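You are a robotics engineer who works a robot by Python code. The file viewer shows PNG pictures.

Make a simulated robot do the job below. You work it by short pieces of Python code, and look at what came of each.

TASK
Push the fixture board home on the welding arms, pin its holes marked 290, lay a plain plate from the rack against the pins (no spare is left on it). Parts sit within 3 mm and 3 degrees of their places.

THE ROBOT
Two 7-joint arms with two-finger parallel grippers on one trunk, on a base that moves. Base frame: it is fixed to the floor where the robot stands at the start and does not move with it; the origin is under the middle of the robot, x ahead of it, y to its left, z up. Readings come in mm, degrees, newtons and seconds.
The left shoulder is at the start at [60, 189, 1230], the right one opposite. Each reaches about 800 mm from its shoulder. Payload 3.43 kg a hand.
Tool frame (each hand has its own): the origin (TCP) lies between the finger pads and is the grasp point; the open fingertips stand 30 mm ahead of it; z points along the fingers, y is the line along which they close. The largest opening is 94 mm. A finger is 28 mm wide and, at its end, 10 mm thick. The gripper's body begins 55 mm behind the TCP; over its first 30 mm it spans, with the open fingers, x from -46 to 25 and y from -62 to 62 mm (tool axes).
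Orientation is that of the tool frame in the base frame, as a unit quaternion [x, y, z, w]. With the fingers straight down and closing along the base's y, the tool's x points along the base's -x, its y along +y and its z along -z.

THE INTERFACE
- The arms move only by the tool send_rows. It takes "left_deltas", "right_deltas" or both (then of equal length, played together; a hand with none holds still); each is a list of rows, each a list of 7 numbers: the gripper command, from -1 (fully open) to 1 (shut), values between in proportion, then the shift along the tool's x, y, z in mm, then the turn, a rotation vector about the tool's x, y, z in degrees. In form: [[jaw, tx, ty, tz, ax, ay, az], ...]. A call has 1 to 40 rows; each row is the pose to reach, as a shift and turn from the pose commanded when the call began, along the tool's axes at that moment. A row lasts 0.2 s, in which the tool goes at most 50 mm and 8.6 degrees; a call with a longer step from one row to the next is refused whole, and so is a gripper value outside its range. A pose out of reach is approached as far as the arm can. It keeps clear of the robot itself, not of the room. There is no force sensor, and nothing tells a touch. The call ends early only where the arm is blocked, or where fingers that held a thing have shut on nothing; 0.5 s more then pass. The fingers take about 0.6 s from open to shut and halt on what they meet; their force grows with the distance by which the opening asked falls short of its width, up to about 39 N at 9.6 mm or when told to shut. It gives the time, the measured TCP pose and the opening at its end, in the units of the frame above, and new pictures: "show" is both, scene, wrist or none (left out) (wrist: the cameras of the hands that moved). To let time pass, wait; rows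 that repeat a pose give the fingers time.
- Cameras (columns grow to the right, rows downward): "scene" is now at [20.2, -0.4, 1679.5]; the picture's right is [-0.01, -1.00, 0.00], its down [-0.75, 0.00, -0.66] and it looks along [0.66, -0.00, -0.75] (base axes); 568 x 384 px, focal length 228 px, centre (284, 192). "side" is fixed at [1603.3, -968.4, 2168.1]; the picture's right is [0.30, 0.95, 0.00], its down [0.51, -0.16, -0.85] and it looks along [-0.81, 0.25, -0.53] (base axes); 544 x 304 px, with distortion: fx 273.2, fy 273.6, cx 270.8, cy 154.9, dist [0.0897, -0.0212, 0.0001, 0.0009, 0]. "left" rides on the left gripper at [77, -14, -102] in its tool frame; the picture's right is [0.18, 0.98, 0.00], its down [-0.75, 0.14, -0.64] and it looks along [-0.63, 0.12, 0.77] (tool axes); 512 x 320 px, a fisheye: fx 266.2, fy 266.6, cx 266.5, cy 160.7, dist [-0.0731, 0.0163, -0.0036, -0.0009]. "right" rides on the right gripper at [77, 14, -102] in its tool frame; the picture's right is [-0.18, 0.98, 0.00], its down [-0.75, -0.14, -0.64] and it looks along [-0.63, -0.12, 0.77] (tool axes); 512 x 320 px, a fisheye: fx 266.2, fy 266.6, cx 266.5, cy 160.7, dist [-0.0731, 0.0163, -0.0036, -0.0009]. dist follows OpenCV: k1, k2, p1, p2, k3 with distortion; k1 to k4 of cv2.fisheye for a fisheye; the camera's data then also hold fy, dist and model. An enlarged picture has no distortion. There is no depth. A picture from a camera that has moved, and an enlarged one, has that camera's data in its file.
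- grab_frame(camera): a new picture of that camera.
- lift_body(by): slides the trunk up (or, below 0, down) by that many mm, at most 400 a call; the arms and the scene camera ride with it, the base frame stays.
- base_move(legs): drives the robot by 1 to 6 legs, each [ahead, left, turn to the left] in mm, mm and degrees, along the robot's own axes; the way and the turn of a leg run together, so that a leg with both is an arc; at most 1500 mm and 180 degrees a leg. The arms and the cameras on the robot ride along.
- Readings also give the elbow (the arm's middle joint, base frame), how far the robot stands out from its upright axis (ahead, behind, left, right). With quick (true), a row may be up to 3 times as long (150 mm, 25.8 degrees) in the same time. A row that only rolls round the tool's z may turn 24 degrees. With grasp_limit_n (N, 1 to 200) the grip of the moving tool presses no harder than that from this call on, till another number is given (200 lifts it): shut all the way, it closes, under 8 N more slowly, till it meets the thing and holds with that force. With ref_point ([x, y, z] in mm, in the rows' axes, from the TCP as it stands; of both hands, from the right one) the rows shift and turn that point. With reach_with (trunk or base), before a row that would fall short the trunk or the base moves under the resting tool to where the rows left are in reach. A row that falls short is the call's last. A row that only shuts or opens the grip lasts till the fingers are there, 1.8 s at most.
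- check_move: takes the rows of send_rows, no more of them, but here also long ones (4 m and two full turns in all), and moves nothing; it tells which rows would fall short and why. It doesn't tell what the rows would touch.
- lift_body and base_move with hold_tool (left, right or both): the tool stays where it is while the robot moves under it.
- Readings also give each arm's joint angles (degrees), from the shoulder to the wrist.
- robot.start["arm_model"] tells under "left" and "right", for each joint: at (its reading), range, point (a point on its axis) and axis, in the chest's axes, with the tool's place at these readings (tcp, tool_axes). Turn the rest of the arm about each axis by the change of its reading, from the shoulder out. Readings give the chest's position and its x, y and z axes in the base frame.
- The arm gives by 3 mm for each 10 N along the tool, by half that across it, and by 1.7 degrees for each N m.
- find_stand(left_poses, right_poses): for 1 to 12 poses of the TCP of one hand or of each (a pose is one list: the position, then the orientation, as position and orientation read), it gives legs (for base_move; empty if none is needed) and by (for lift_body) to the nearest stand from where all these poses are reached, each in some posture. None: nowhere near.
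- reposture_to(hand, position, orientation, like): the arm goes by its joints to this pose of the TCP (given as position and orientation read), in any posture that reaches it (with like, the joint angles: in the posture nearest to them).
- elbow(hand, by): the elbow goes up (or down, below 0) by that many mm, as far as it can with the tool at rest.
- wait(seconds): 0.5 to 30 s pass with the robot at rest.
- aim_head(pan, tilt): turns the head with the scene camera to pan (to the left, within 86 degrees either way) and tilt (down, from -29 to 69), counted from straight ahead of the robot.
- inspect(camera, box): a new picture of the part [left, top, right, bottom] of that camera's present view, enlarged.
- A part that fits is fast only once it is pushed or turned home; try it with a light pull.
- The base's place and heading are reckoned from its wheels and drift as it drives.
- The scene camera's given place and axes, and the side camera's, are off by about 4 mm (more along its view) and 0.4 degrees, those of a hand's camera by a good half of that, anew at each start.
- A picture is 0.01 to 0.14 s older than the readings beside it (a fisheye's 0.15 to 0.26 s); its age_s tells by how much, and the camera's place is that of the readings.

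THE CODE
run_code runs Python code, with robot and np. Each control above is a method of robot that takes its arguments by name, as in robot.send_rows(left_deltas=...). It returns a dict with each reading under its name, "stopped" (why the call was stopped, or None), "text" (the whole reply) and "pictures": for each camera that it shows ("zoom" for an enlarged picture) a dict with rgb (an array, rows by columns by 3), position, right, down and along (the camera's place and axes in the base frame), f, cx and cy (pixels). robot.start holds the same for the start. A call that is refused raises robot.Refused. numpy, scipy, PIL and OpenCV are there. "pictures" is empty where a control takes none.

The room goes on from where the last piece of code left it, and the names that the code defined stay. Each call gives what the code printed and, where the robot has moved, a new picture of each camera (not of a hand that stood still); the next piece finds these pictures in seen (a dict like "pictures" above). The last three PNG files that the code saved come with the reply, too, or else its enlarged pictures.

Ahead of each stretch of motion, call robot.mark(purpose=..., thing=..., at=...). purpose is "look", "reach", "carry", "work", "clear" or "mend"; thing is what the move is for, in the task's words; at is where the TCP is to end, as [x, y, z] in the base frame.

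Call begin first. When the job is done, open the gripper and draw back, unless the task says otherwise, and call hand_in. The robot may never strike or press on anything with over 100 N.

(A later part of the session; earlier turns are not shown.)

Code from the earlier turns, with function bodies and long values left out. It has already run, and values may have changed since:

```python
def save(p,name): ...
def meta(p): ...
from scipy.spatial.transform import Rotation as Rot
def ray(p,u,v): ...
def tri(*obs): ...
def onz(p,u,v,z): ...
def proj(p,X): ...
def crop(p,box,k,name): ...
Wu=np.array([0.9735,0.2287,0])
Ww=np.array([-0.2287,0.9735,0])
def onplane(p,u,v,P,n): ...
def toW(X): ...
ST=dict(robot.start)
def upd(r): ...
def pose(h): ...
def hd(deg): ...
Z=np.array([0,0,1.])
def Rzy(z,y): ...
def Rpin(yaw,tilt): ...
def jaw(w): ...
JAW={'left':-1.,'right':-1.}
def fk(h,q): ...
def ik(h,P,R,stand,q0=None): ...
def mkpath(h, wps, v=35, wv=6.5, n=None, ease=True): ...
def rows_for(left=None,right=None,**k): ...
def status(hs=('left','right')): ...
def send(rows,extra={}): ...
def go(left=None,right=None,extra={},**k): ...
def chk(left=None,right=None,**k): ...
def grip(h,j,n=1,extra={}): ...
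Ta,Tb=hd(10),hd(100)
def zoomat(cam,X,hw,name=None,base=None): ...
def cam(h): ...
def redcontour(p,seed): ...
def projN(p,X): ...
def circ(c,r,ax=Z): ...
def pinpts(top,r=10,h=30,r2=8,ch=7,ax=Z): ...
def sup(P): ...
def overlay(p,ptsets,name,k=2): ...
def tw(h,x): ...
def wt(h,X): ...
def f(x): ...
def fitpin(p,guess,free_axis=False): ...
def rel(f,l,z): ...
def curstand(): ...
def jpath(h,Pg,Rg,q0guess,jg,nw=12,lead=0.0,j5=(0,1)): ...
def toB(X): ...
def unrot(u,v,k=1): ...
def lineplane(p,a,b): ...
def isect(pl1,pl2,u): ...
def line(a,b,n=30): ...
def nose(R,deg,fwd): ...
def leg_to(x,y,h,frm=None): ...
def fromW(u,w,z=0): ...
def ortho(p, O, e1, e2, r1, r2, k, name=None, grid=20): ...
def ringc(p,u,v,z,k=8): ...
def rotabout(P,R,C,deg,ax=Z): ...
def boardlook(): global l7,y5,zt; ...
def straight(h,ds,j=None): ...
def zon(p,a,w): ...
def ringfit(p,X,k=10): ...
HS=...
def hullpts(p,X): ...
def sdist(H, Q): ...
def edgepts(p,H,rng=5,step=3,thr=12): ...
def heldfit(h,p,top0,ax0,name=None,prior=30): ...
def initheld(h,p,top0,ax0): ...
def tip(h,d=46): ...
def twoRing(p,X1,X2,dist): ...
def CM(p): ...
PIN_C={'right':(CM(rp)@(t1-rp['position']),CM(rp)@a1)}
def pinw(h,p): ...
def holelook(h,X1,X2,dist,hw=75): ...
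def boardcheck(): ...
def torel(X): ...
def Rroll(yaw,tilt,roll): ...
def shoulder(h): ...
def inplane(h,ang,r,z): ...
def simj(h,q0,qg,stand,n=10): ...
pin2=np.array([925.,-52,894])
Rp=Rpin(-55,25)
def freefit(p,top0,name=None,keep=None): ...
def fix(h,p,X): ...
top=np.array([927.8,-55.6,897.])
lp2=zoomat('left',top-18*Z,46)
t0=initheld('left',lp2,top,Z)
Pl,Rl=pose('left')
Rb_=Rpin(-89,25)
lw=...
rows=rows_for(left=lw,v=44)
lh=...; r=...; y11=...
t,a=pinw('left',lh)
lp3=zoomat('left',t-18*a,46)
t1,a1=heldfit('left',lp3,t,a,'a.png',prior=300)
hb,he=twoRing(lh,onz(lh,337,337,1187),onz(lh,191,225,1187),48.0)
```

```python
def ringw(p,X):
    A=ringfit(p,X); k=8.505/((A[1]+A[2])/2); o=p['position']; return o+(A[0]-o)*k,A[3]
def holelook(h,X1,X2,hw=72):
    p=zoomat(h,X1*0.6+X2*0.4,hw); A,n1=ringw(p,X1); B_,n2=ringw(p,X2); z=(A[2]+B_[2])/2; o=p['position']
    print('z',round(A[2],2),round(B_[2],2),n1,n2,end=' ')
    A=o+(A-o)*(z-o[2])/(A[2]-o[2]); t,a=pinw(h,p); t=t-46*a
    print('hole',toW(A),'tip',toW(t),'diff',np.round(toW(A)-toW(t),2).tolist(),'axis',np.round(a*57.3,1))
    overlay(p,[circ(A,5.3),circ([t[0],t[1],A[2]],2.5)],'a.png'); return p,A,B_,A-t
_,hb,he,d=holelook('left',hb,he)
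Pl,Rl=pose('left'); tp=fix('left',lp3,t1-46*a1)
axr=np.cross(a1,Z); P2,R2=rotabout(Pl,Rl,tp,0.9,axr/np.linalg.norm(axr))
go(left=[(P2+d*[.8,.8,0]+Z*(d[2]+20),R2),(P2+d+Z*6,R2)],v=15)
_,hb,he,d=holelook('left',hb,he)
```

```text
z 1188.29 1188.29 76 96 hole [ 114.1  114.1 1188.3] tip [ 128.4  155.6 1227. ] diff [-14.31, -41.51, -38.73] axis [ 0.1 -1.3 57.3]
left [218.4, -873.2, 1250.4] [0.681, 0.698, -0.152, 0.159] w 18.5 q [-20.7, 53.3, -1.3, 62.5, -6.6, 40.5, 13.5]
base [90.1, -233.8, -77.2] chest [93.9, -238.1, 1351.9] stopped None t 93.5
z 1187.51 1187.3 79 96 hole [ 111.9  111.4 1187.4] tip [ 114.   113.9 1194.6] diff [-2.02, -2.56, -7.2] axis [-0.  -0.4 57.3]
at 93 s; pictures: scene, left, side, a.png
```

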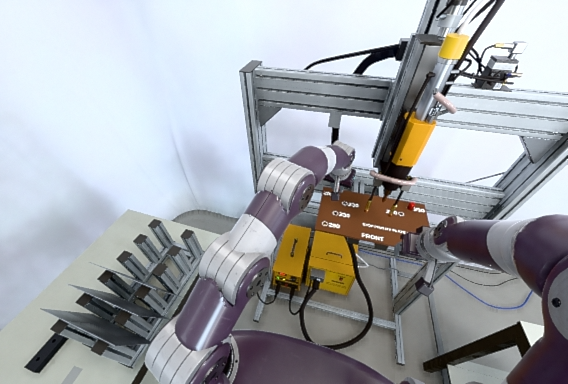

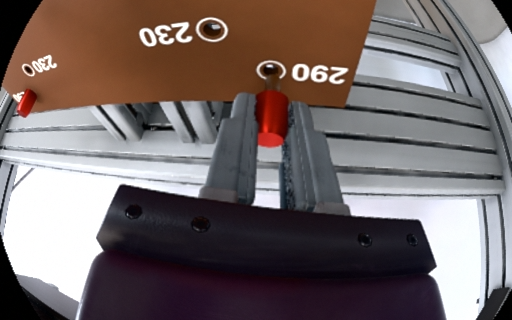

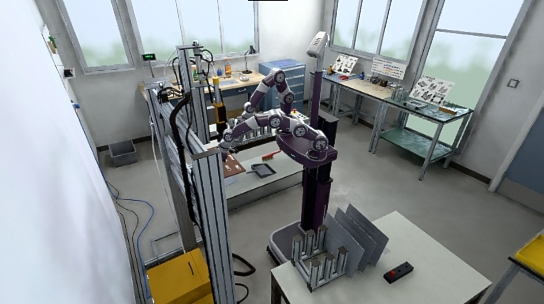

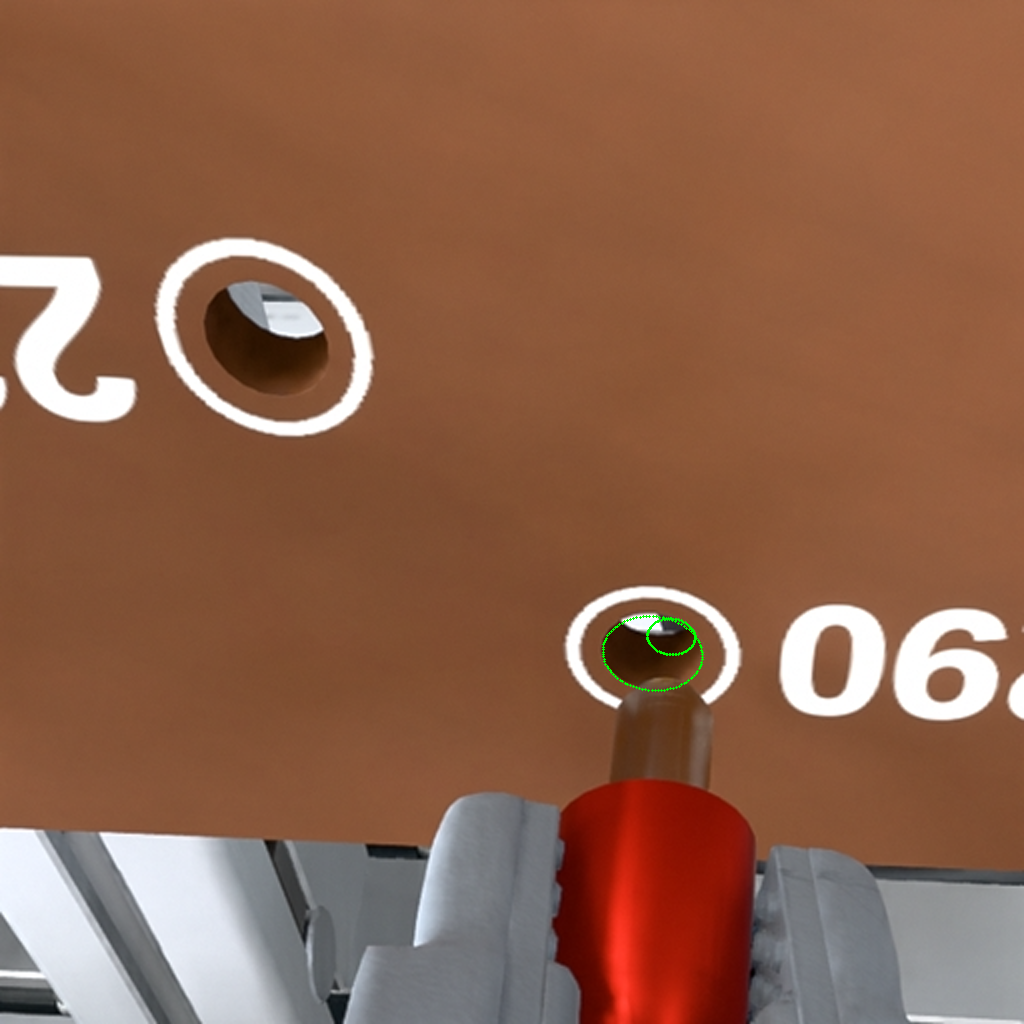

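```python
robot.mark(purpose='work',thing='second pin',at=(pose('left')[0]+d-Z*20).tolist())
dh=d*[1,1,0]
send({'left':straight('left',[dh*.8-Z*2,dh-Z*5,dh-Z*7.5])})
_,hb,he,d=holelook('left',hb,he)
```

```text
left [216.2, -876.1, 1244.4] [0.682, 0.697, -0.152, 0.159] w 18.5 q [-20.9, 54.8, -1.4, 61.0, -6.7, 40.6, 13.7]
base [90.1, -233.8, -77.2] chest [93.8, -238.1, 1351.9] stopped None t 94.3
z 1185.77 1185.46 77 96 hole [ 112.2  111.8 1185.6] tip [ 111.3  111.3 1187.2] diff [0.89, 0.53, -1.54] axis [ 0.  -0.5 57.3]
at 94 s; pictures: scene, left, side, a.png
```

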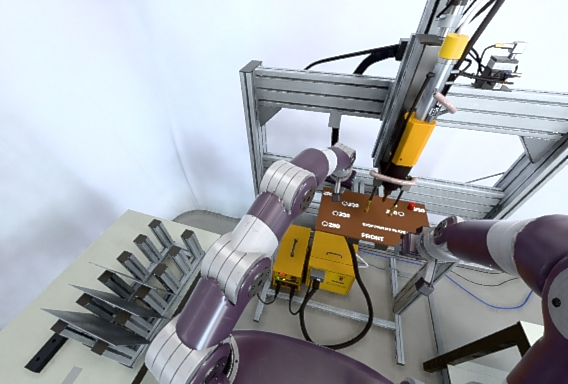

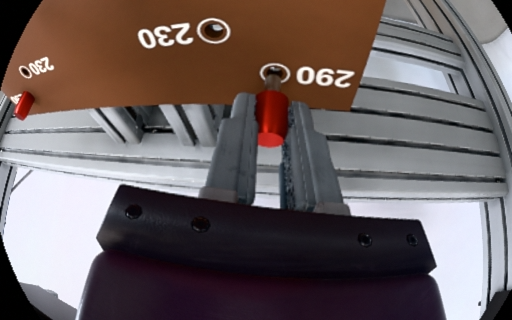

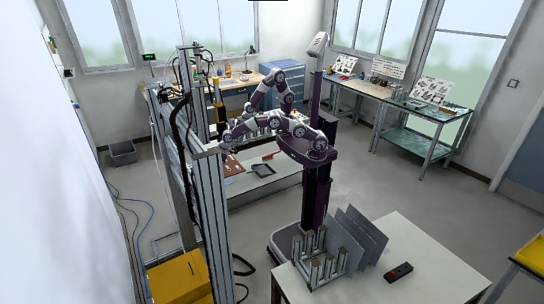

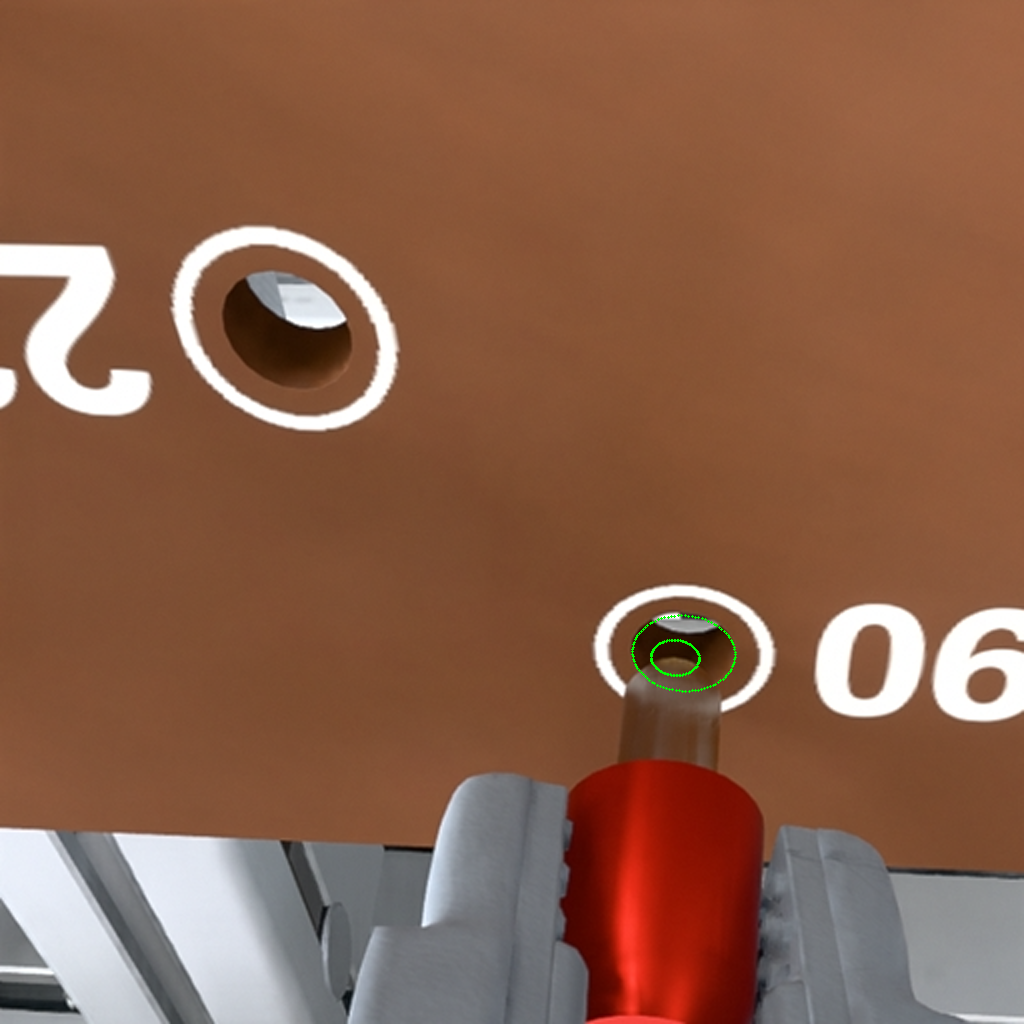

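```python
HS2={n:ringfit(y11,onz(y11,*a,1186)) for n,a in dict(a=(152,233),d=(189,196.5),e=(222,162),f=(422,199)).items()}
def boardcheck(ref,ctr=fromW(20,190,1200)):
    p=zoomat('scene',ctr,80,'b.png')
    for n in ref:
        try: print(n,toW(ringfit(p,ref[n][0])[0])-toW(ref[n][0]),end=' ')
        except Exception as e: print(n,'hidden',end=' ')
    print(); return p
def seat(h,X2):
    t,a=pinw(h,cam(h)); p=zoomat(h,(t-25*a)*.6+X2*.4,75,'a.png'); B_,n=ringw(p,X2); g=(t-26*a)[2]-B_[2]; print('head above board',round(g,2),n); return g
dh=0.8*Wu+0.4*Ww
send({'left':straight('left',[dh-Z*2,dh-Z*5,dh-Z*8,dh-Z*11])})
_,hb,he,d=holelook('left',hb,he); boardcheck(HS2);
```

```text
left [216.8, -874.4, 1232.1] [0.681, 0.698, -0.152, 0.159] w 18.5 q [-20.9, 54.9, -0.4, 62.1, -7.0, 38.5, 14.1]
base [90.1, -233.8, -77.2] chest [93.8, -238.1, 1351.9] stopped None t 95.4
z 1184.58 1184.23 66 96 hole [ 112.2  111.8 1184.4] tip [ 112.   112.2 1174.6] diff [0.13, -0.36, 9.78] axis [ 0.1 -0.4 57.3]
a [-0.2 -0.1  0. ] d [-0.3 -0.1  0. ] e [-0.2 -0.   0. ] f [-0.2  0.1  0. ]
at 95 s; pictures: scene, left, side, a.png, b.png
```

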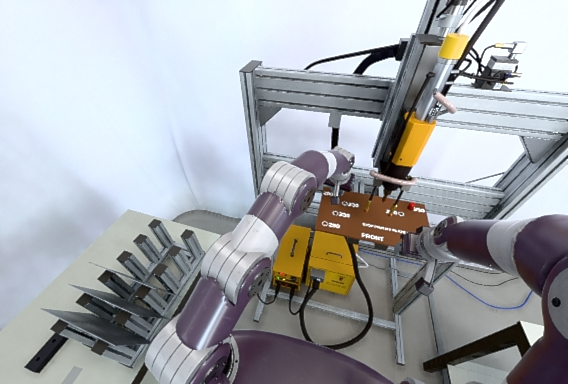

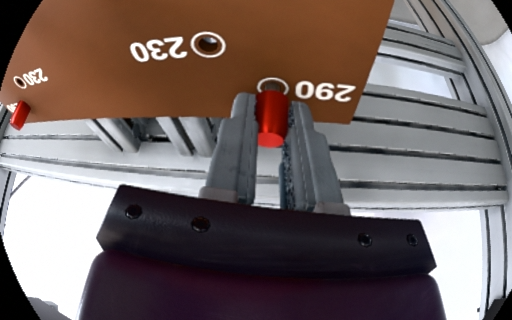

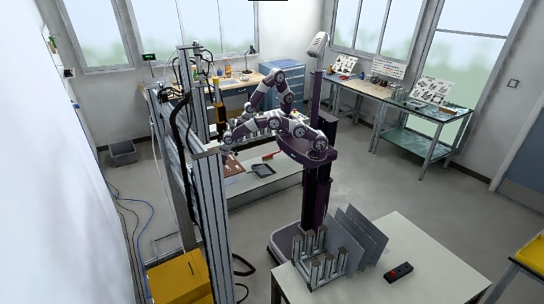

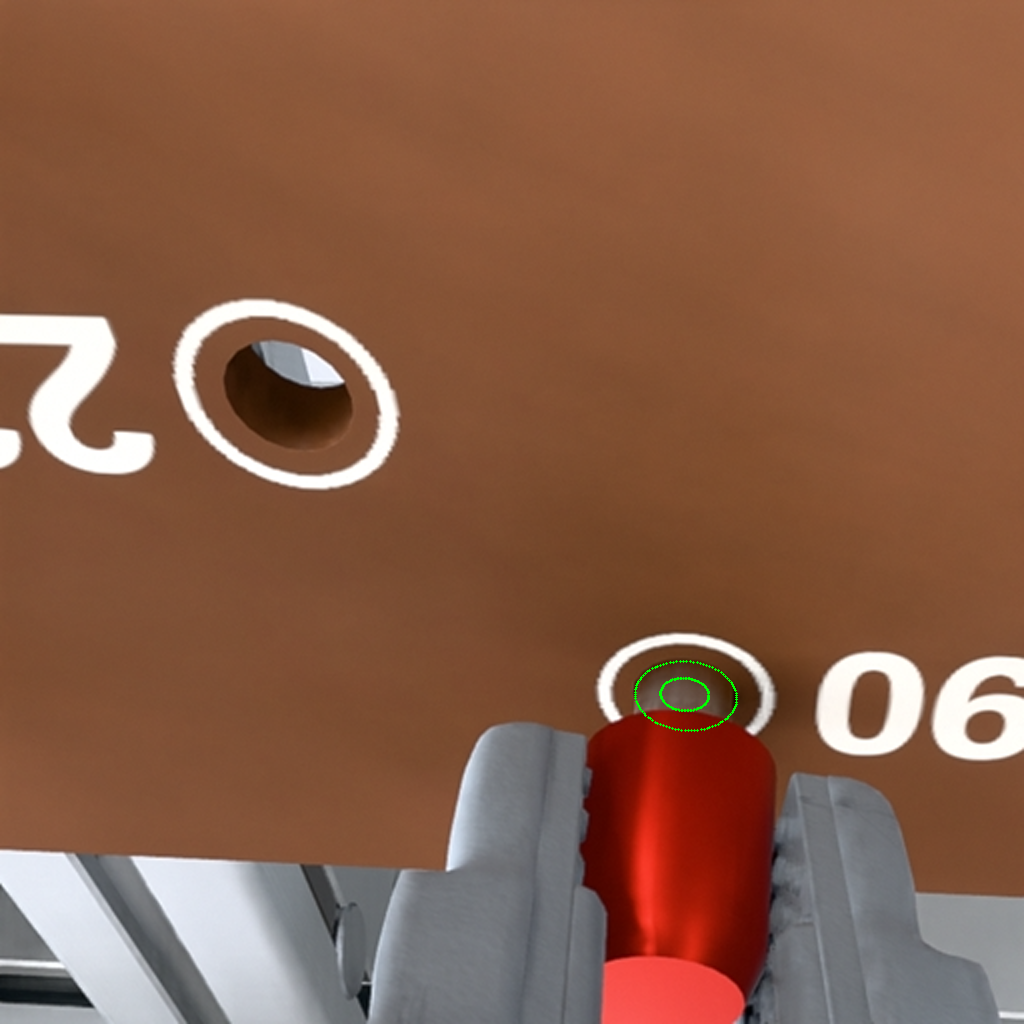

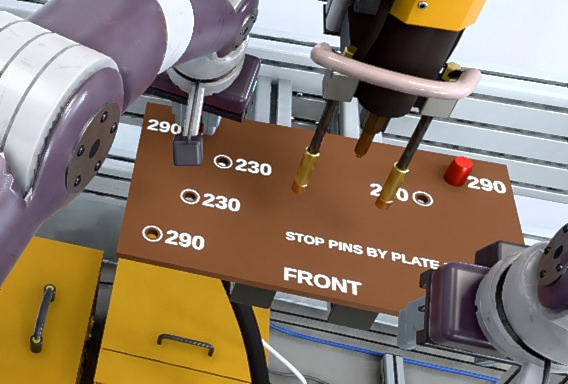

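```python
send({'left':straight('left',[-Z*4-Ww*.2,-Z*8-Ww*.3,-Z*11-Ww*.3])})
g=seat('left',he); boardcheck(HS2);
```

```text
left [217.2, -875.0, 1222.6] [0.682, 0.698, -0.153, 0.16] w 18.5 q [-20.8, 55.5, 0.0, 62.0, -7.1, 37.4, 14.1]
base [90.1, -233.8, -77.2] chest [93.6, -237.7, 1351.6] stopped None t 96.2
head above board 0.75 96
a [-0.3 -0.   0. ] d [-0.3 -0.1  0. ] e [-0.3 -0.   0. ] f [-0.3  0.   0. ]
at 96 s; pictures: scene, left, side, a.png, b.png
```

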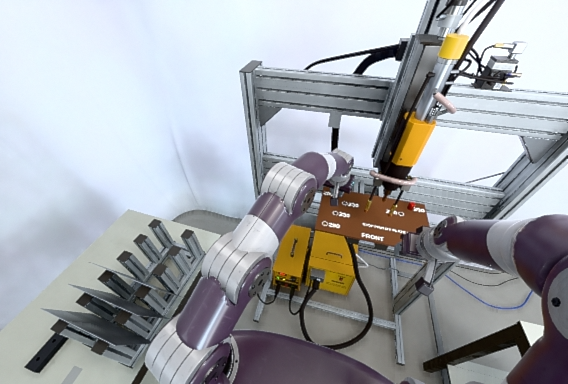

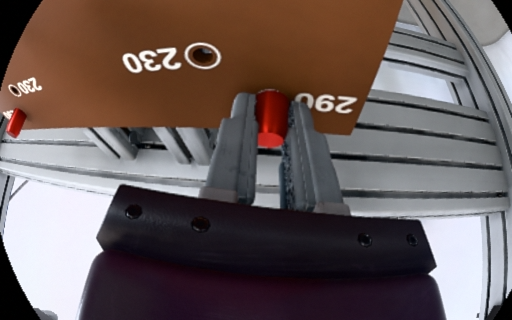

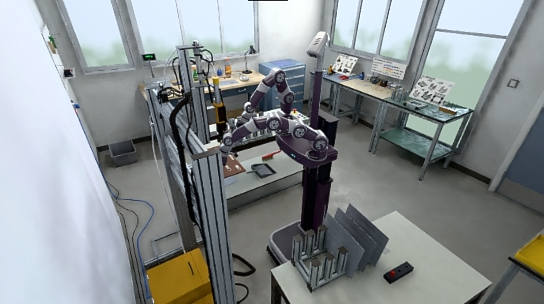

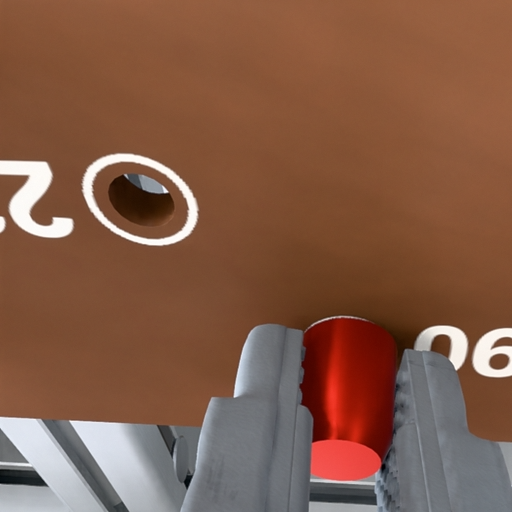

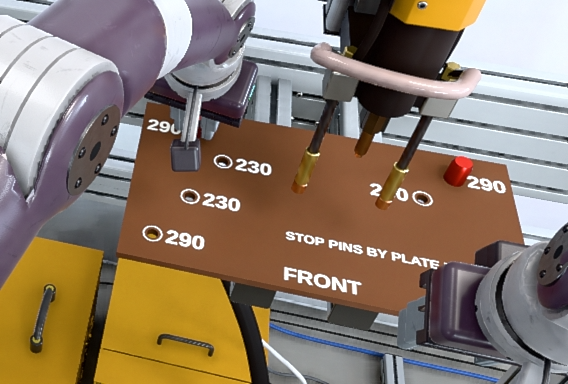

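```python
send({'left':straight('left',[-Z*1.7])}); g=seat('left',he)
Pl,Rl=pose('left'); h0=ST['robot x, y, heading'][2]
robot.mark(purpose='clear',thing='second pin',at=fromW(190,260,1290).tolist())
JAW['left']=jaw(44)
rows=rows_for(left=[(Pl+Z*34,Rl),(Pl+Z*60+Ww*35+Wu*18,Rl),(fromW(190,260,1290),Rpin(-86,25))],right=[(rel(355,-290,1335),Rpin(h0,25))])
print(np.array([Rl.apply(x[1:4]) for x in rows['left']])[:4])
rows['left']=[[jaw(44),0,0,0,0,0,0]]+rows['left']; rows['right']=[[JAW['right'],0,0,0,0,0,0]]+rows['right']
send(rows)
y12=boardcheck(HS2)
robot.mark(purpose='reach',thing='third pin',at=[935,-101,907])
r=upd(robot.base_move(legs=[leg_to(*fromW(287,765)[:2],-77.3)])); status(); print(toW(ST['robot x, y, heading']))
z17=zoomat('scene',[780,-220,1000],90,'a.png'); z18=zoomat('scene',[740,-150,1040],60,'c.png')
```

```text
left [217.2, -874.9, 1222.6] [0.682, 0.697, -0.153, 0.16] w 18.5 q [-20.8, 55.6, 0.0, 61.9, -7.2, 37.3, 14.2]
base [90.1, -233.8, -77.2] chest [93.2, -236.0, 1352.4] stopped None t 96.6
head above board 0.01 96
[[ 0.  -0.  16.9]
 [ 0.9  3.6 42. ]
 [ 9.8 39.4 60.2]
 [19.1 72.8 64. ]]
left [260.5, -721.0, 1285.8] [0.666, 0.714, -0.146, 0.159] w 43.4 q [-18.2, 17.5, 11.8, 102.3, -10.3, 24.0, 18.1]
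right [-113.2, -644.5, 1335.9] [0.611, 0.762, -0.134, 0.17] w 43.6 q [26.4, -10.9, 8.8, 131.7, 22.8, 29.7, -44.2]
base [90.1, -233.8, -77.2] chest [93.2, -238.9, 1353.0] stopped None t 99.1
a [-0.4 -0.4  0. ] d [-0.5 -0.3  0. ] e [-0.6 -0.   0. ] f [-0.5  0.2  0. ] 
left [413.8, -693.5, 1285.7] [0.667, 0.713, -0.147, 0.159] w 43.4 q [-18.2, 17.5, 11.7, 102.3, -10.3, 24.1, 18.1]
right [43.6, -617.4, 1336.1] [0.611, 0.762, -0.134, 0.169] w 43.6 q [26.2, -10.7, 8.9, 131.7, 22.7, 29.5, -44.0]
base [247.6, -208.2, -77.5] chest [249.9, -209.1, 1352.9] stopped None t 101.1
[293.8 762.  -77.5]
at 101 s; pictures: scene, right, left, side, b.png, a.png, c.png
```

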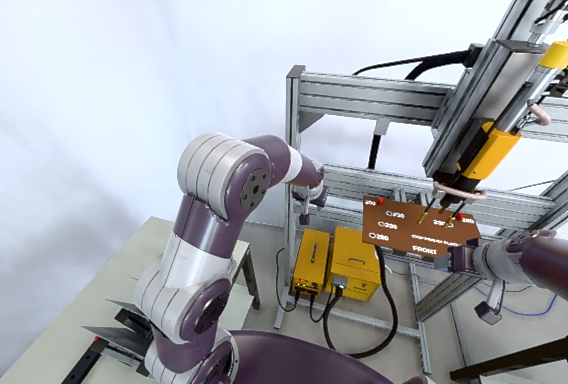

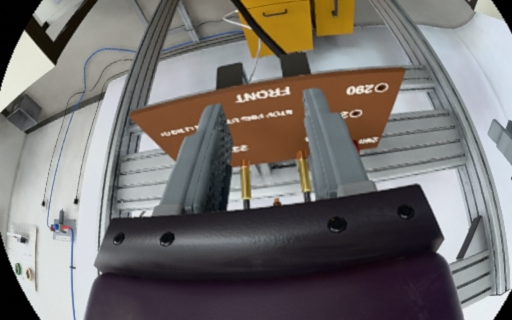

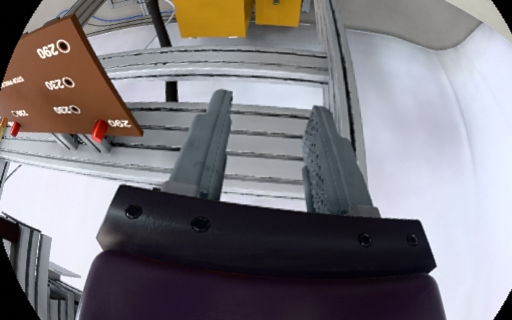

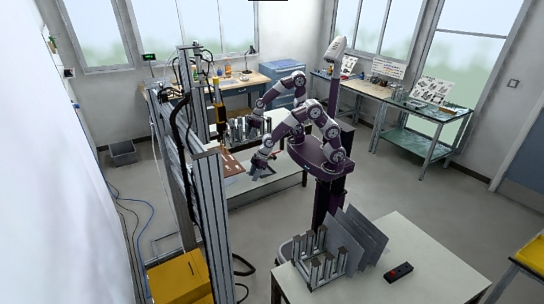

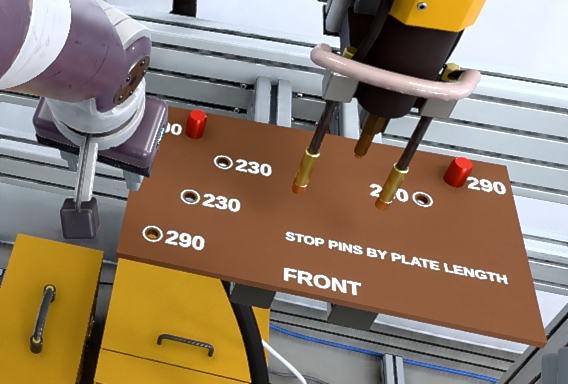

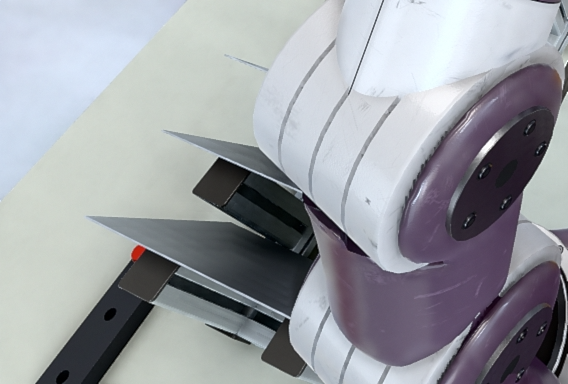

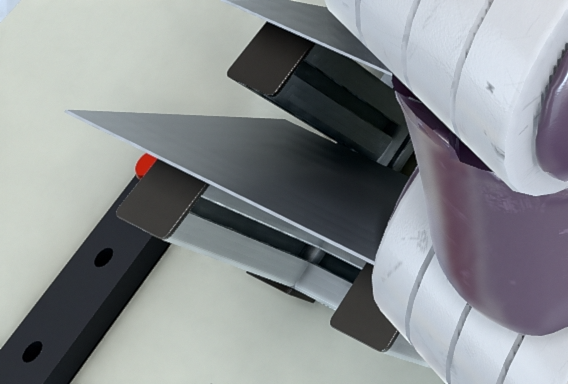

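```python
h2=onz(z18,103,257,869); h1=onz(z18,32,351,869); pin3=h2+(h2-h1)+Z*26; print(h1,h2,pin3)
pc=onz(z18,65,110,1075); po=[onz(z18,*a,1022) for a in[(114,214),(163,240),(160,158),(207,184)]]; print('plate corner',pc,'post',po)
def ab(X): d=np.array(X)-pin3; return np.array([d@Ta,d@Tb,X[2]])
print(ab(pc),[ab(x) for x in po])
lean=-Tb*np.sin(np.radians(12))-Z*np.cos(np.radians(12))
OB={'plate':np.array([pc+lean*s-Ta*k for s in range(0,201,5) for k in range(0,100,10)]),
    'post':np.array([po[0]+(po[1]-po[0])*i+(po[2]-po[0])*j+lean*s for i in(0,.5,1) for j in(0,.25,.5,.75,1) for s in range(0,150,5)])}
def clear(P,R):
    out={}
    for n,X in OB.items():
        L=R.inv().apply(X-P); ds=[]
        for lo,hi in(([-46,-62,-115],[25,62,-55]),([-55,-55,-260],[55,55,-115]),([-14,-40,-55],[14,40,30]),([55,-36,-130],[105,8,-80])):
            ds.append(np.linalg.norm(np.maximum(0,np.maximum(np.array(lo)-L,L-np.array(hi))),axis=1).min())
        out[n]=np.round(ds)
    return out
for yw in(-75,-80,-88,-95):
    Rp=Rpin(yw,25); 
    lw=[([680,-400,1270],Rp),(pin3-hd(yw)*20-Ta*50+Z*300,Rp),(pin3-hd(yw)*70+Z*190,Rp),(pin3-hd(yw)*27+Z*62,Rp,jaw(44))]
    print(yw,clear(pin3-hd(yw)*8+Z*11,Rp),clear(lw[-1][0],Rp),clear(pin3-hd(yw)*45+Z*115,Rp),clear(lw[-2][0],Rp))
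    r=chk(left=lw+[(pin3-hd(yw)*8+Z*9+Ta*4,Rp)],v=42)
```

```text
[921.1   1.9 869. ] [930.7 -52.1 869. ] [ 940.2 -106.1  895. ]
plate corner [ 879.7 -123.6 1075. ] post [array([ 839.2,  -96.4, 1022. ]), array([ 799.9, -101.9, 1022. ]), array([ 842.9, -127.8, 1022. ]), array([ 803.4, -132.5, 1022. ])]
[ -62.6   -6.7 1075. ] [array([ -97.8,   27.2, 1022. ]), array([-137.4,   28.5, 1022. ]), array([ -99.6,   -4.5, 1022. ]), array([-139.3,   -2.3, 1022. ])]
-75 {'plate': array([ 12.,  19.,  35., 119.]), 'post': array([33., 40., 56., 91.])} {'plate': array([ 20.,  30.,  41., 127.]), 'post': array([33., 66., 55., 97.])} {'plate': array([ 28.,  77.,  45., 134.]), 'post': array([ 58., 115.,  55., 116.])} {'plate': array([ 95., 154.,  52., 168.]), 'post': array([131., 191.,  69., 173.])}
32 rows: left hand would fall short: row 23, 24, 25, 26 (row 23: joint 6 at its end (1 is at the shoulder); short by 8.0 mm and 0.0 degrees; another posture of the arm reaches the last pose; with reach_with the robot looks for a place from which the rows are in reach)
-80 {'plate': array([ 17.,  23.,  37., 124.]), 'post': array([36., 43., 58., 99.])} {'plate': array([ 25.,  35.,  43., 132.]), 'post': array([ 36.,  71.,  58., 105.])} {'plate': array([ 34.,  81.,  49., 139.]), 'post': array([ 63., 120.,  58., 125.])} {'plate': array([ 98., 157.,  57., 173.]), 'post': array([135., 195.,  73., 180.])}
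32 rows: left hand would fall short: row 22, 23, 24, 25, 26, 27, 28, 32 (row 22: joint 6 at its end (1 is at the shoulder); short by 24.0 mm and 0.0 degrees; another posture of the arm reaches the last pose; with reach_with the robot looks for a place from which the rows are in reach)
-88 {'plate': array([ 25.,  31.,  40., 131.]), 'post': array([ 36.,  46.,  56., 110.])} {'plate': array([ 33.,  43.,  48., 140.]), 'post': array([ 38.,  77.,  58., 118.])} {'plate': array([ 42.,  86.,  55., 147.]), 'post': array([ 69., 126.,  61., 137.])} {'plate': array([104., 161.,  65., 181.]), 'post': array([141., 201.,  80., 191.])}
32 rows: left hand would fall short: row 20, 21, 22, 23, 24, 25, 26, 27, 28, 29, 30, 31, 32 (row 20: joint 6 at its end (1 is at the shoulder); short by 9.0 mm and 0.0 degrees; the last pose is in reach with the trunk moved by -150.0 mm; with reach_with the robot looks for a place from which the rows are in reach)
-95 {'plate': array([ 32.,  37.,  44., 137.]), 'post': array([ 36.,  48.,  55., 120.])} {'plate': array([ 40.,  49.,  53., 146.]), 'post': array([ 40.,  82.,  60., 129.])} {'plate': array([ 49.,  91.,  61., 154.]), 'post': array([ 74., 131.,  65., 148.])} {'plate': array([109., 165.,  71., 187.]), 'post': array([147., 207.,  86., 201.])}
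32 rows: left hand would fall short: row 19, 20, 21, 22, 23, 24, 25, 26, 27, 28, 29, 30, 31, 32 (row 19: joint 6 at its end (1 is at the shoulder); short by 18.0 mm and 0.0 degrees; the last pose is in reach with the trunk moved by -50.0 mm; with reach_with the robot looks for a place from which the rows are in reach)
at 101 s; pictures: scene, side
```

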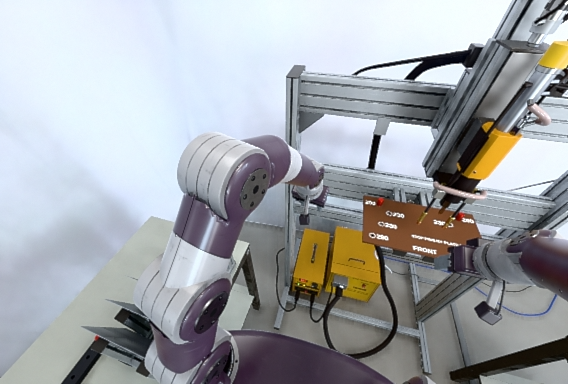

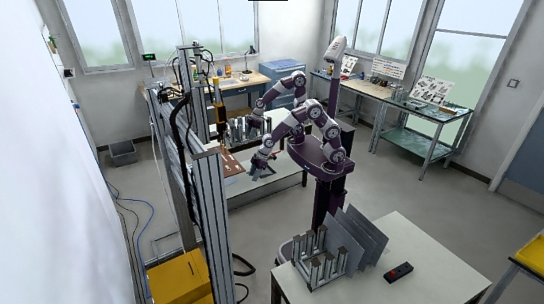

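```python
def mc(P,R): return min(v.min() for v in clear(P,R).values())
for tl in(25,30,34):
    for yw in(-55,-62,-69,-76):
        Rp=Rpin(yw,tl); Pg=pin3-hd(yw)*(8+(tl-25)*.4)+Z*11
        lw=[([680,-400,1270],Rpin(-65,25)),(pin3+Tb*10-Ta*55+Z*300,Rpin(-55,25)),(pin3+Tb*70-Ta*15+Z*190,Rpin(-55,25)),(pin3+Tb*32-Ta*5+Z*62,Rpin(yw+4,tl),jaw(44)),(Pg+Z*28,Rp),(Pg,Rp)]
        print(tl,yw,[mc(w[0],w[1]) for w in lw[1:]],end=' ')
        t=robot.check_move(left_deltas=rows_for(left=lw,v=42)['left'])['text']; print(t[:170])
```

```text
25 -55 [np.float64(87.0), np.float64(44.0), np.float64(10.0), np.float64(0.0), np.float64(3.0)] every row is in reach
25 -62 [np.float64(87.0), np.float64(44.0), np.float64(11.0), np.float64(2.0), np.float64(5.0)] every row is in reach
25 -69 [np.float64(87.0), np.float64(44.0), np.float64(15.0), np.float64(4.0), np.float64(7.0)] every row is in reach
25 -76 [np.float64(87.0), np.float64(44.0), np.float64(22.0), np.float64(7.0), np.float64(13.0)] every row is in reach
30 -55 [np.float64(87.0), np.float64(44.0), np.float64(12.0), np.float64(2.0), np.float64(5.0)] every row is in reach
30 -62 [np.float64(87.0), np.float64(44.0), np.float64(15.0), np.float64(4.0), np.float64(8.0)] every row is in reach
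30 -69 [np.float64(87.0), np.float64(44.0), np.float64(20.0), np.float64(8.0), np.float64(14.0)] every row is in reach
30 -76 [np.float64(87.0), np.float64(44.0), np.float64(27.0), np.float64(15.0), np.float64(21.0)] left hand would fall short: row 32 (row 32: joint 6 at its end (1 is at the shoulder); short by 16.0 mm and 0.0 degrees; another posture of the arm reaches the last pose;
34 -55 [np.float64(87.0), np.float64(44.0), np.float64(14.0), np.float64(3.0), np.float64(7.0)] every row is in reach
34 -62 [np.float64(87.0), np.float64(44.0), np.float64(18.0), np.float64(7.0), np.float64(12.0)] every row is in reach
34 -69 [np.float64(87.0), np.float64(44.0), np.float64(25.0), np.float64(14.0), np.float64(19.0)] every row is in reach
34 -76 [np.float64(87.0), np.float64(44.0), np.float64(31.0), np.float64(21.0), np.float64(27.0)] left hand would fall short: row 30, 31, 32 (row 30: joint 6 at its end (1 is at the shoulder); short by 16.0 mm and 2.0 degrees; another posture of the arm reaches the la
at 101 s; pictures: scene, side
```

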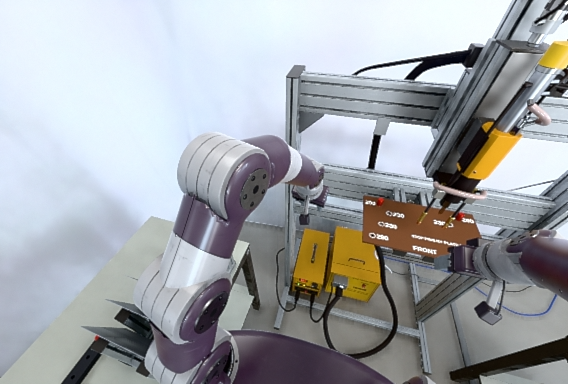

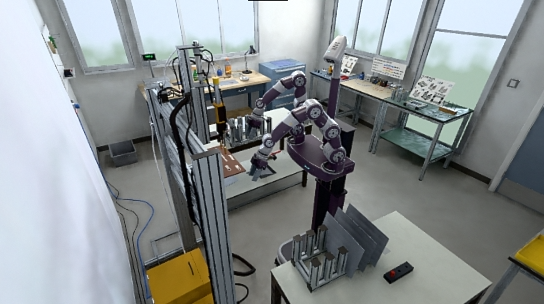

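```python
tl,yw=33,-70; Rp=Rpin(yw,tl); Pg=pin3-hd(yw)*12+Z*11
lw=[([680,-400,1270],Rpin(-70,27)),(pin3+Tb*10-Ta*55+Z*300,Rpin(-57,27)),(pin3+Tb*70-Ta*15+Z*190,Rpin(-57,28)),(pin3+Tb*34-Ta*5+Z*60,Rpin(yw+3,tl),jaw(44))]
r=chk(left=lw+[(Pg+Z*28,Rp),(Pg+Ta*3-Z*2,Rp)],v=42)
rows=rows_for(left=lw,v=42); Pl,Rl=pose('left')
print([mc(Pl+Rl.apply(x[1:4]),Rl*Rot.from_rotvec(np.radians(x[4:]))) for x in rows['left'][-12:]])
if 'every row' in r['text']:
    send(rows)
    lp=zoomat('left',pin3-13*Z,60); x,e=fitpin(lp,pin3); x,e=freefit(lp,x,'a.png'); print(x,e,fix('left',lp,x))
    zoomat('side',pin3+Z*80,45,'b.png')
```

```text
32 rows: every row is in reach
[np.float64(124.0), np.float64(110.0), np.float64(98.0), np.float64(85.0), np.float64(66.0), np.float64(48.0), np.float64(40.0), np.float64(47.0), np.float64(50.0), np.float64(35.0), np.float64(32.0), np.float64(28.0)]
left [928.2, -71.4, 953.8] [0.528, 0.799, -0.158, 0.24] w 43.4 q [107.9, 83.4, 13.8, 44.6, 43.5, 52.1, -129.0]
base [247.5, -208.3, -77.5] chest [250.1, -207.8, 1354.3] stopped None t 108.1
[ 938.5 -110.4  896.5] 0.11385828429009143 [ 939.8 -109.8  895.4]
at 108 s; pictures: scene, left, side, a.png, b.png
```

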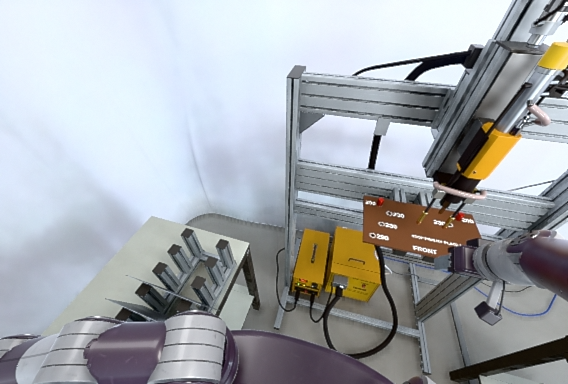

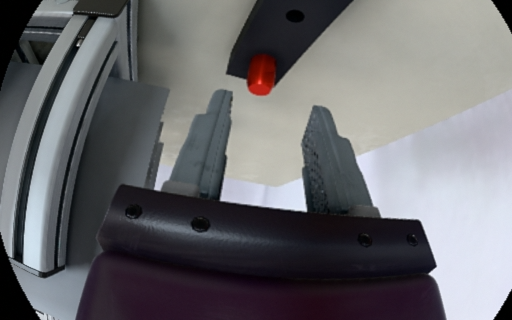

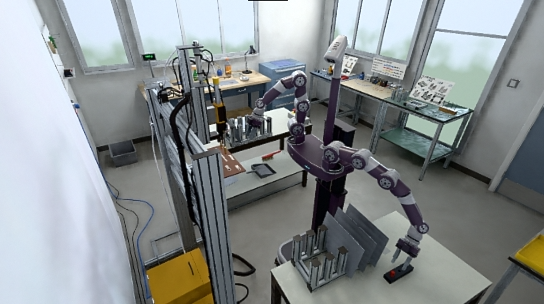

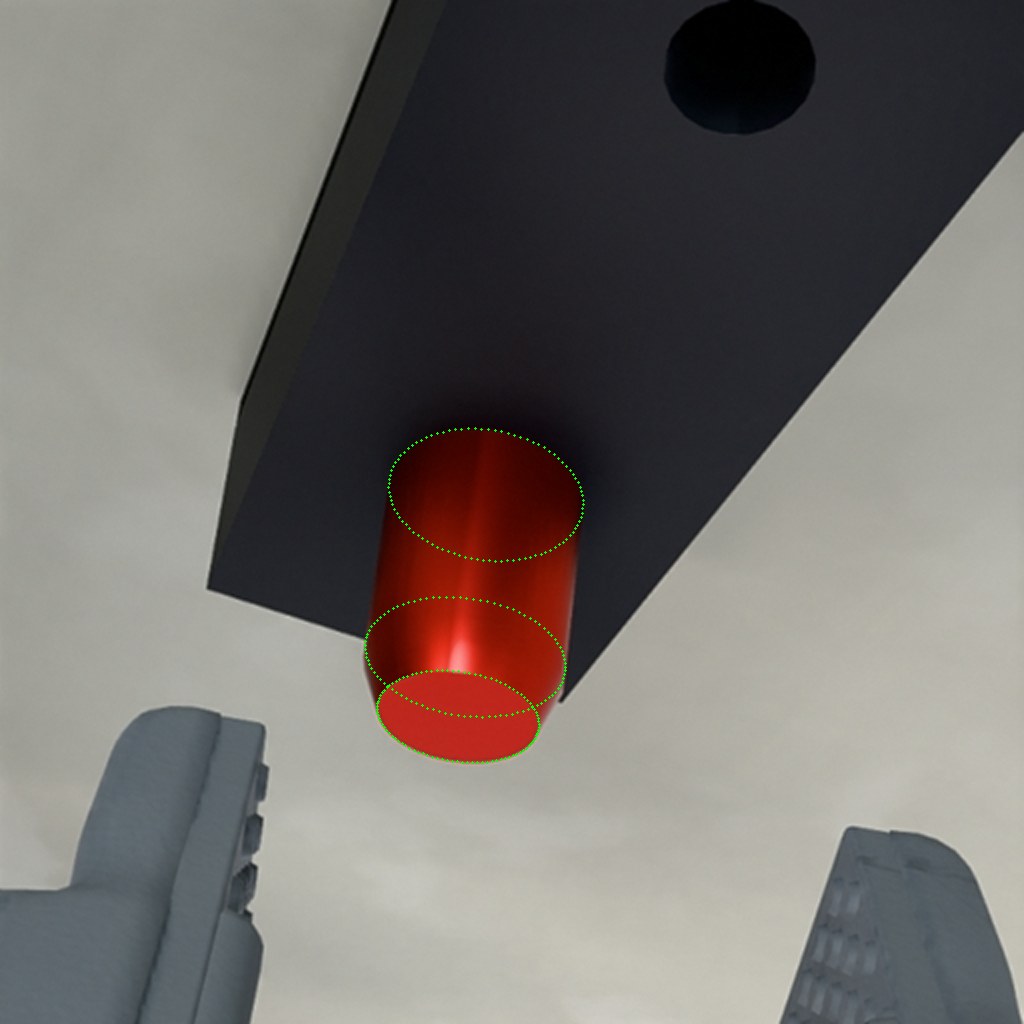

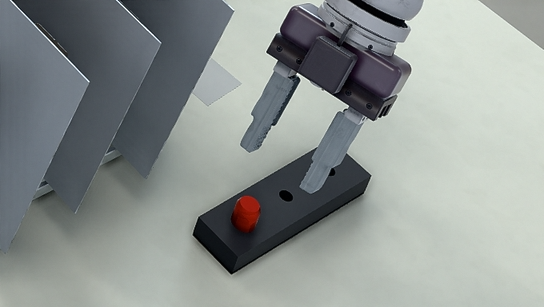

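```python
top=np.array([939.,-110.2,896.])
Pg=top-hd(yw)*12+Z*11.5
rows=rows_for(left=[(Pg-hd(yw)*8+Z*20,Rp,jaw(38)),(Pg,Rp,jaw(34))],v=15)
rows['left'].append([1.0]+rows['left'][-1][1:])
t=robot.check_move(left_deltas=rows['left'])['text']; print(t)
if 'every row' in t:
    send(rows)
    lp2=zoomat('left',top-18*Z,46); t0=initheld('left',lp2,top,Z); t1,a1=heldfit('left',lp2,t0,Z,'a.png',prior=300); print(t1,a1*57.3,wt('left',fix('left',lp2,t1)))
    zoomat('side',pin3+Z*80,45,'b.png')
    z19=zoomat('scene',[760,-300,1000],60,'c.png')
```

```text
every row is in reach
left [935.1, -98.5, 908.3] [0.55, 0.786, -0.162, 0.232] w 18.6 q [104.6, 96.0, 8.7, 34.5, 42.0, 53.7, -126.5]
base [247.5, -208.3, -77.6] chest [250.1, -208.0, 1354.3] stopped None t 110.6
fit rms 0.09 [94, 86, 0] [0.01, 0.0]
[ 940.8 -108.4  896.4] [ 0.7 -0.1 57.3] [-2.8  2.1 15.1]
at 111 s; pictures: scene, left, side, a.png, b.png, c.png
```

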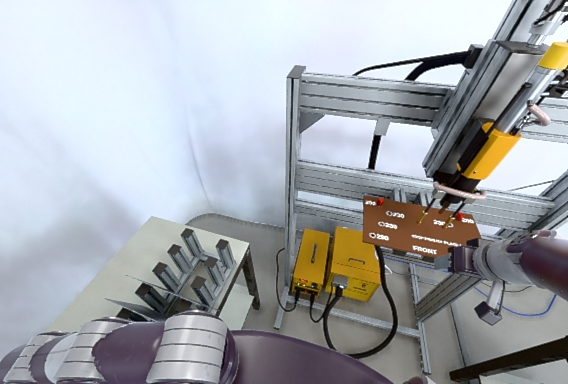

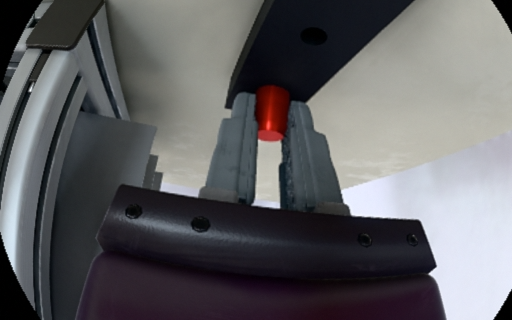

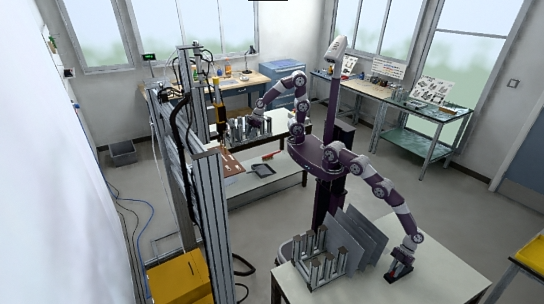

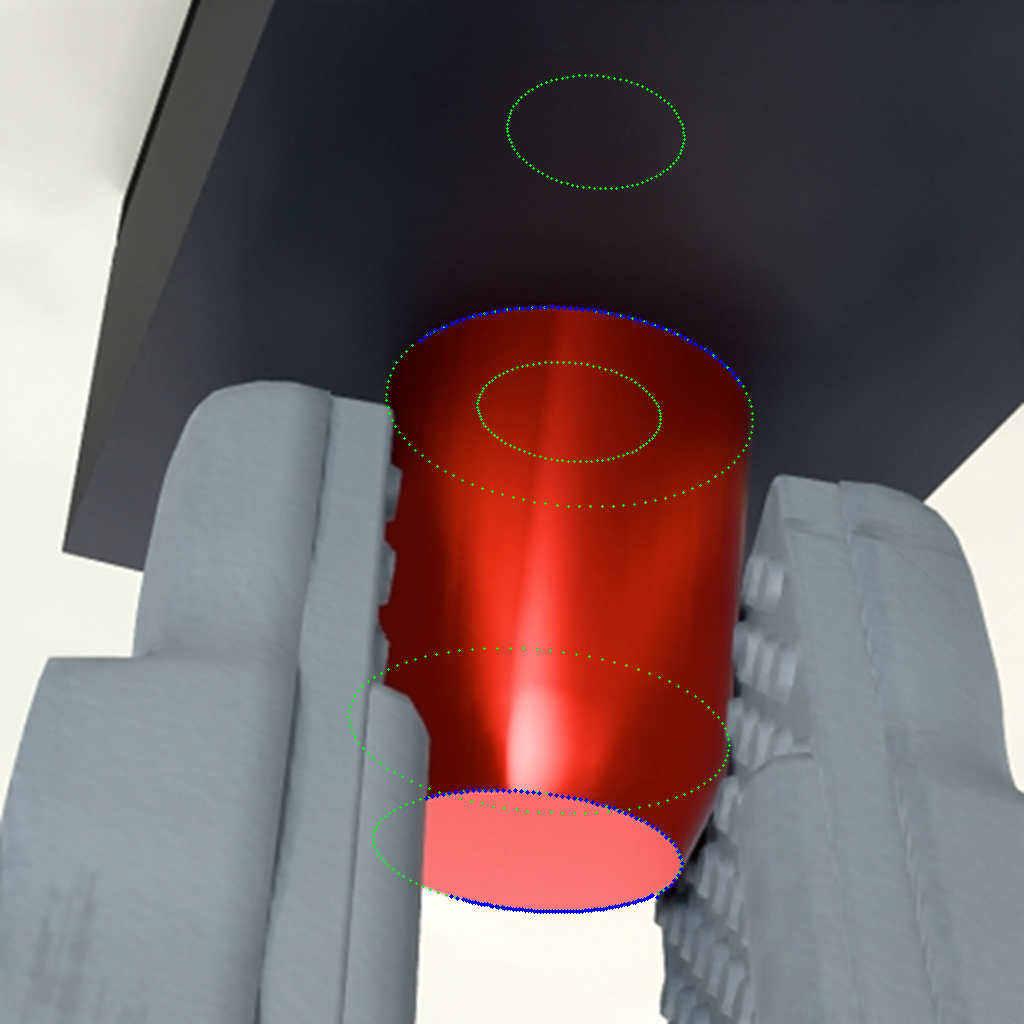

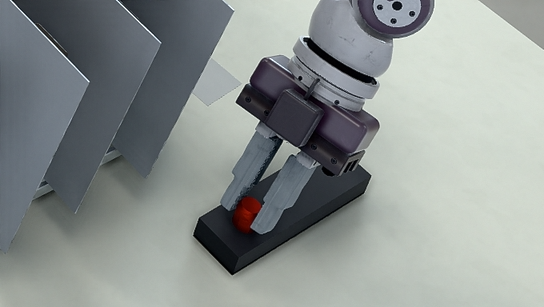

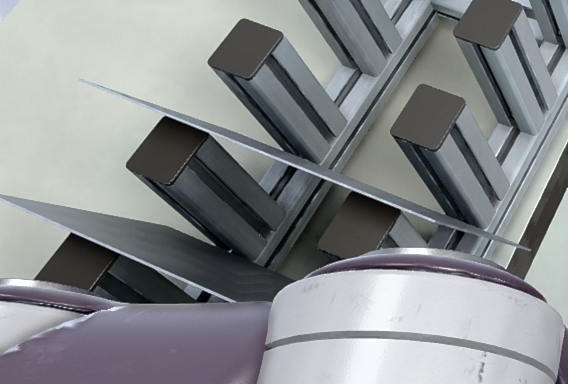

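```python
PIN_C['left']=(CM(lp2)@(t1-lp2['position']),CM(lp2)@a1)
y13=zoomat('scene',fromW(40,190,1190),70)
HS3={}
for n in 'ade':
    HS3[n]=ringfit(y13,HS2[n][0]); print(n,toW(HS3[n][0]),HS3[n][1:])
ha,hdd=HS3['a'][0],HS3['d'][0]
Pl,Rl=pose('left'); Ra_=Rpin(-100,33)
robot.mark(purpose='carry',thing='third pin',at=(ha-hd(-100)*11+Z*38).tolist())
lw=[(Pl+Z*26,Rl),(pin3+Tb*34-Ta*5+Z*66,Rpin(yw+3,tl)),(pin3+Tb*70-Ta*15+Z*190,Rpin(-57,29)),(pin3+Tb*10-Ta*55+Z*305,Rpin(-57,29)),([690,-430,1275],Rpin(-75,31)),([440,-660,1290],Rpin(-90,33)),(ha-hd(-100)*30+Z*90,Ra_)]
rows=rows_for(left=lw,v=44); 
D=np.array([Rl.apply(x[1:4]) for x in rows['left']]); k=int(np.argmax(D[:,2]>34))
rows['left']=straight('left',[Z*5,Z*15,Z*27])+rows['left'][k:]
print(np.array([Rl.apply(x[1:4]) for x in rows['left']])[:7])
print([mc(Pl+Rl.apply(x[1:4]),Rl*Rot.from_rotvec(np.radians(x[4:]))) for x in rows['left'][:14]])
r=robot.check_move(left_deltas=rows['left']); print(len(rows['left']),r['text'])
if 'every row' in r['text']:
    send(rows)
    lh=zoomat('left',ha*.6+hdd*.4,72,'a.png'); boardcheck(HS3,fromW(40,190,1190))
```

```text
a [ 142.6  260.7 1186. ] (np.float64(9.54), np.float64(7.43), 96)
d [ 112.2  206.1 1186. ] (np.float64(9.53), np.float64(7.4), 96)
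e [  83.3  151.1 1186. ] (np.float64(9.53), np.float64(7.37), 93)
[[  0.   -0.    5. ]
 [  0.   -0.   15. ]
 [  0.    0.   27. ]
 [ -2.5  11.9  40.5]
 [ -8.5  33.4  70.8]
 [-12.9  46.9 107.7]
 [-17.3  56.  146.3]]
[np.float64(15.0), np.float64(12.0), np.float64(10.0), np.float64(18.0), np.float64(29.0), np.float64(36.0), np.float64(48.0), np.float64(42.0), np.float64(45.0), np.float64(65.0), np.float64(86.0), np.float64(100.0), np.float64(113.0), np.float64(128.0)]
37 every row is in reach
left [223.5, -701.2, 1276.8] [0.734, 0.617, -0.219, 0.182] w 18.6 q [-41.7, 34.1, -5.2, 104.2, -34.6, 18.2, 49.6]
base [247.5, -208.3, -77.5] chest [248.5, -209.2, 1354.2] stopped None t 119.1
a [ 0.4 -0.1  0. ] d hidden e hidden
at 119 s; pictures: scene, left, side, a.png, b.png
```

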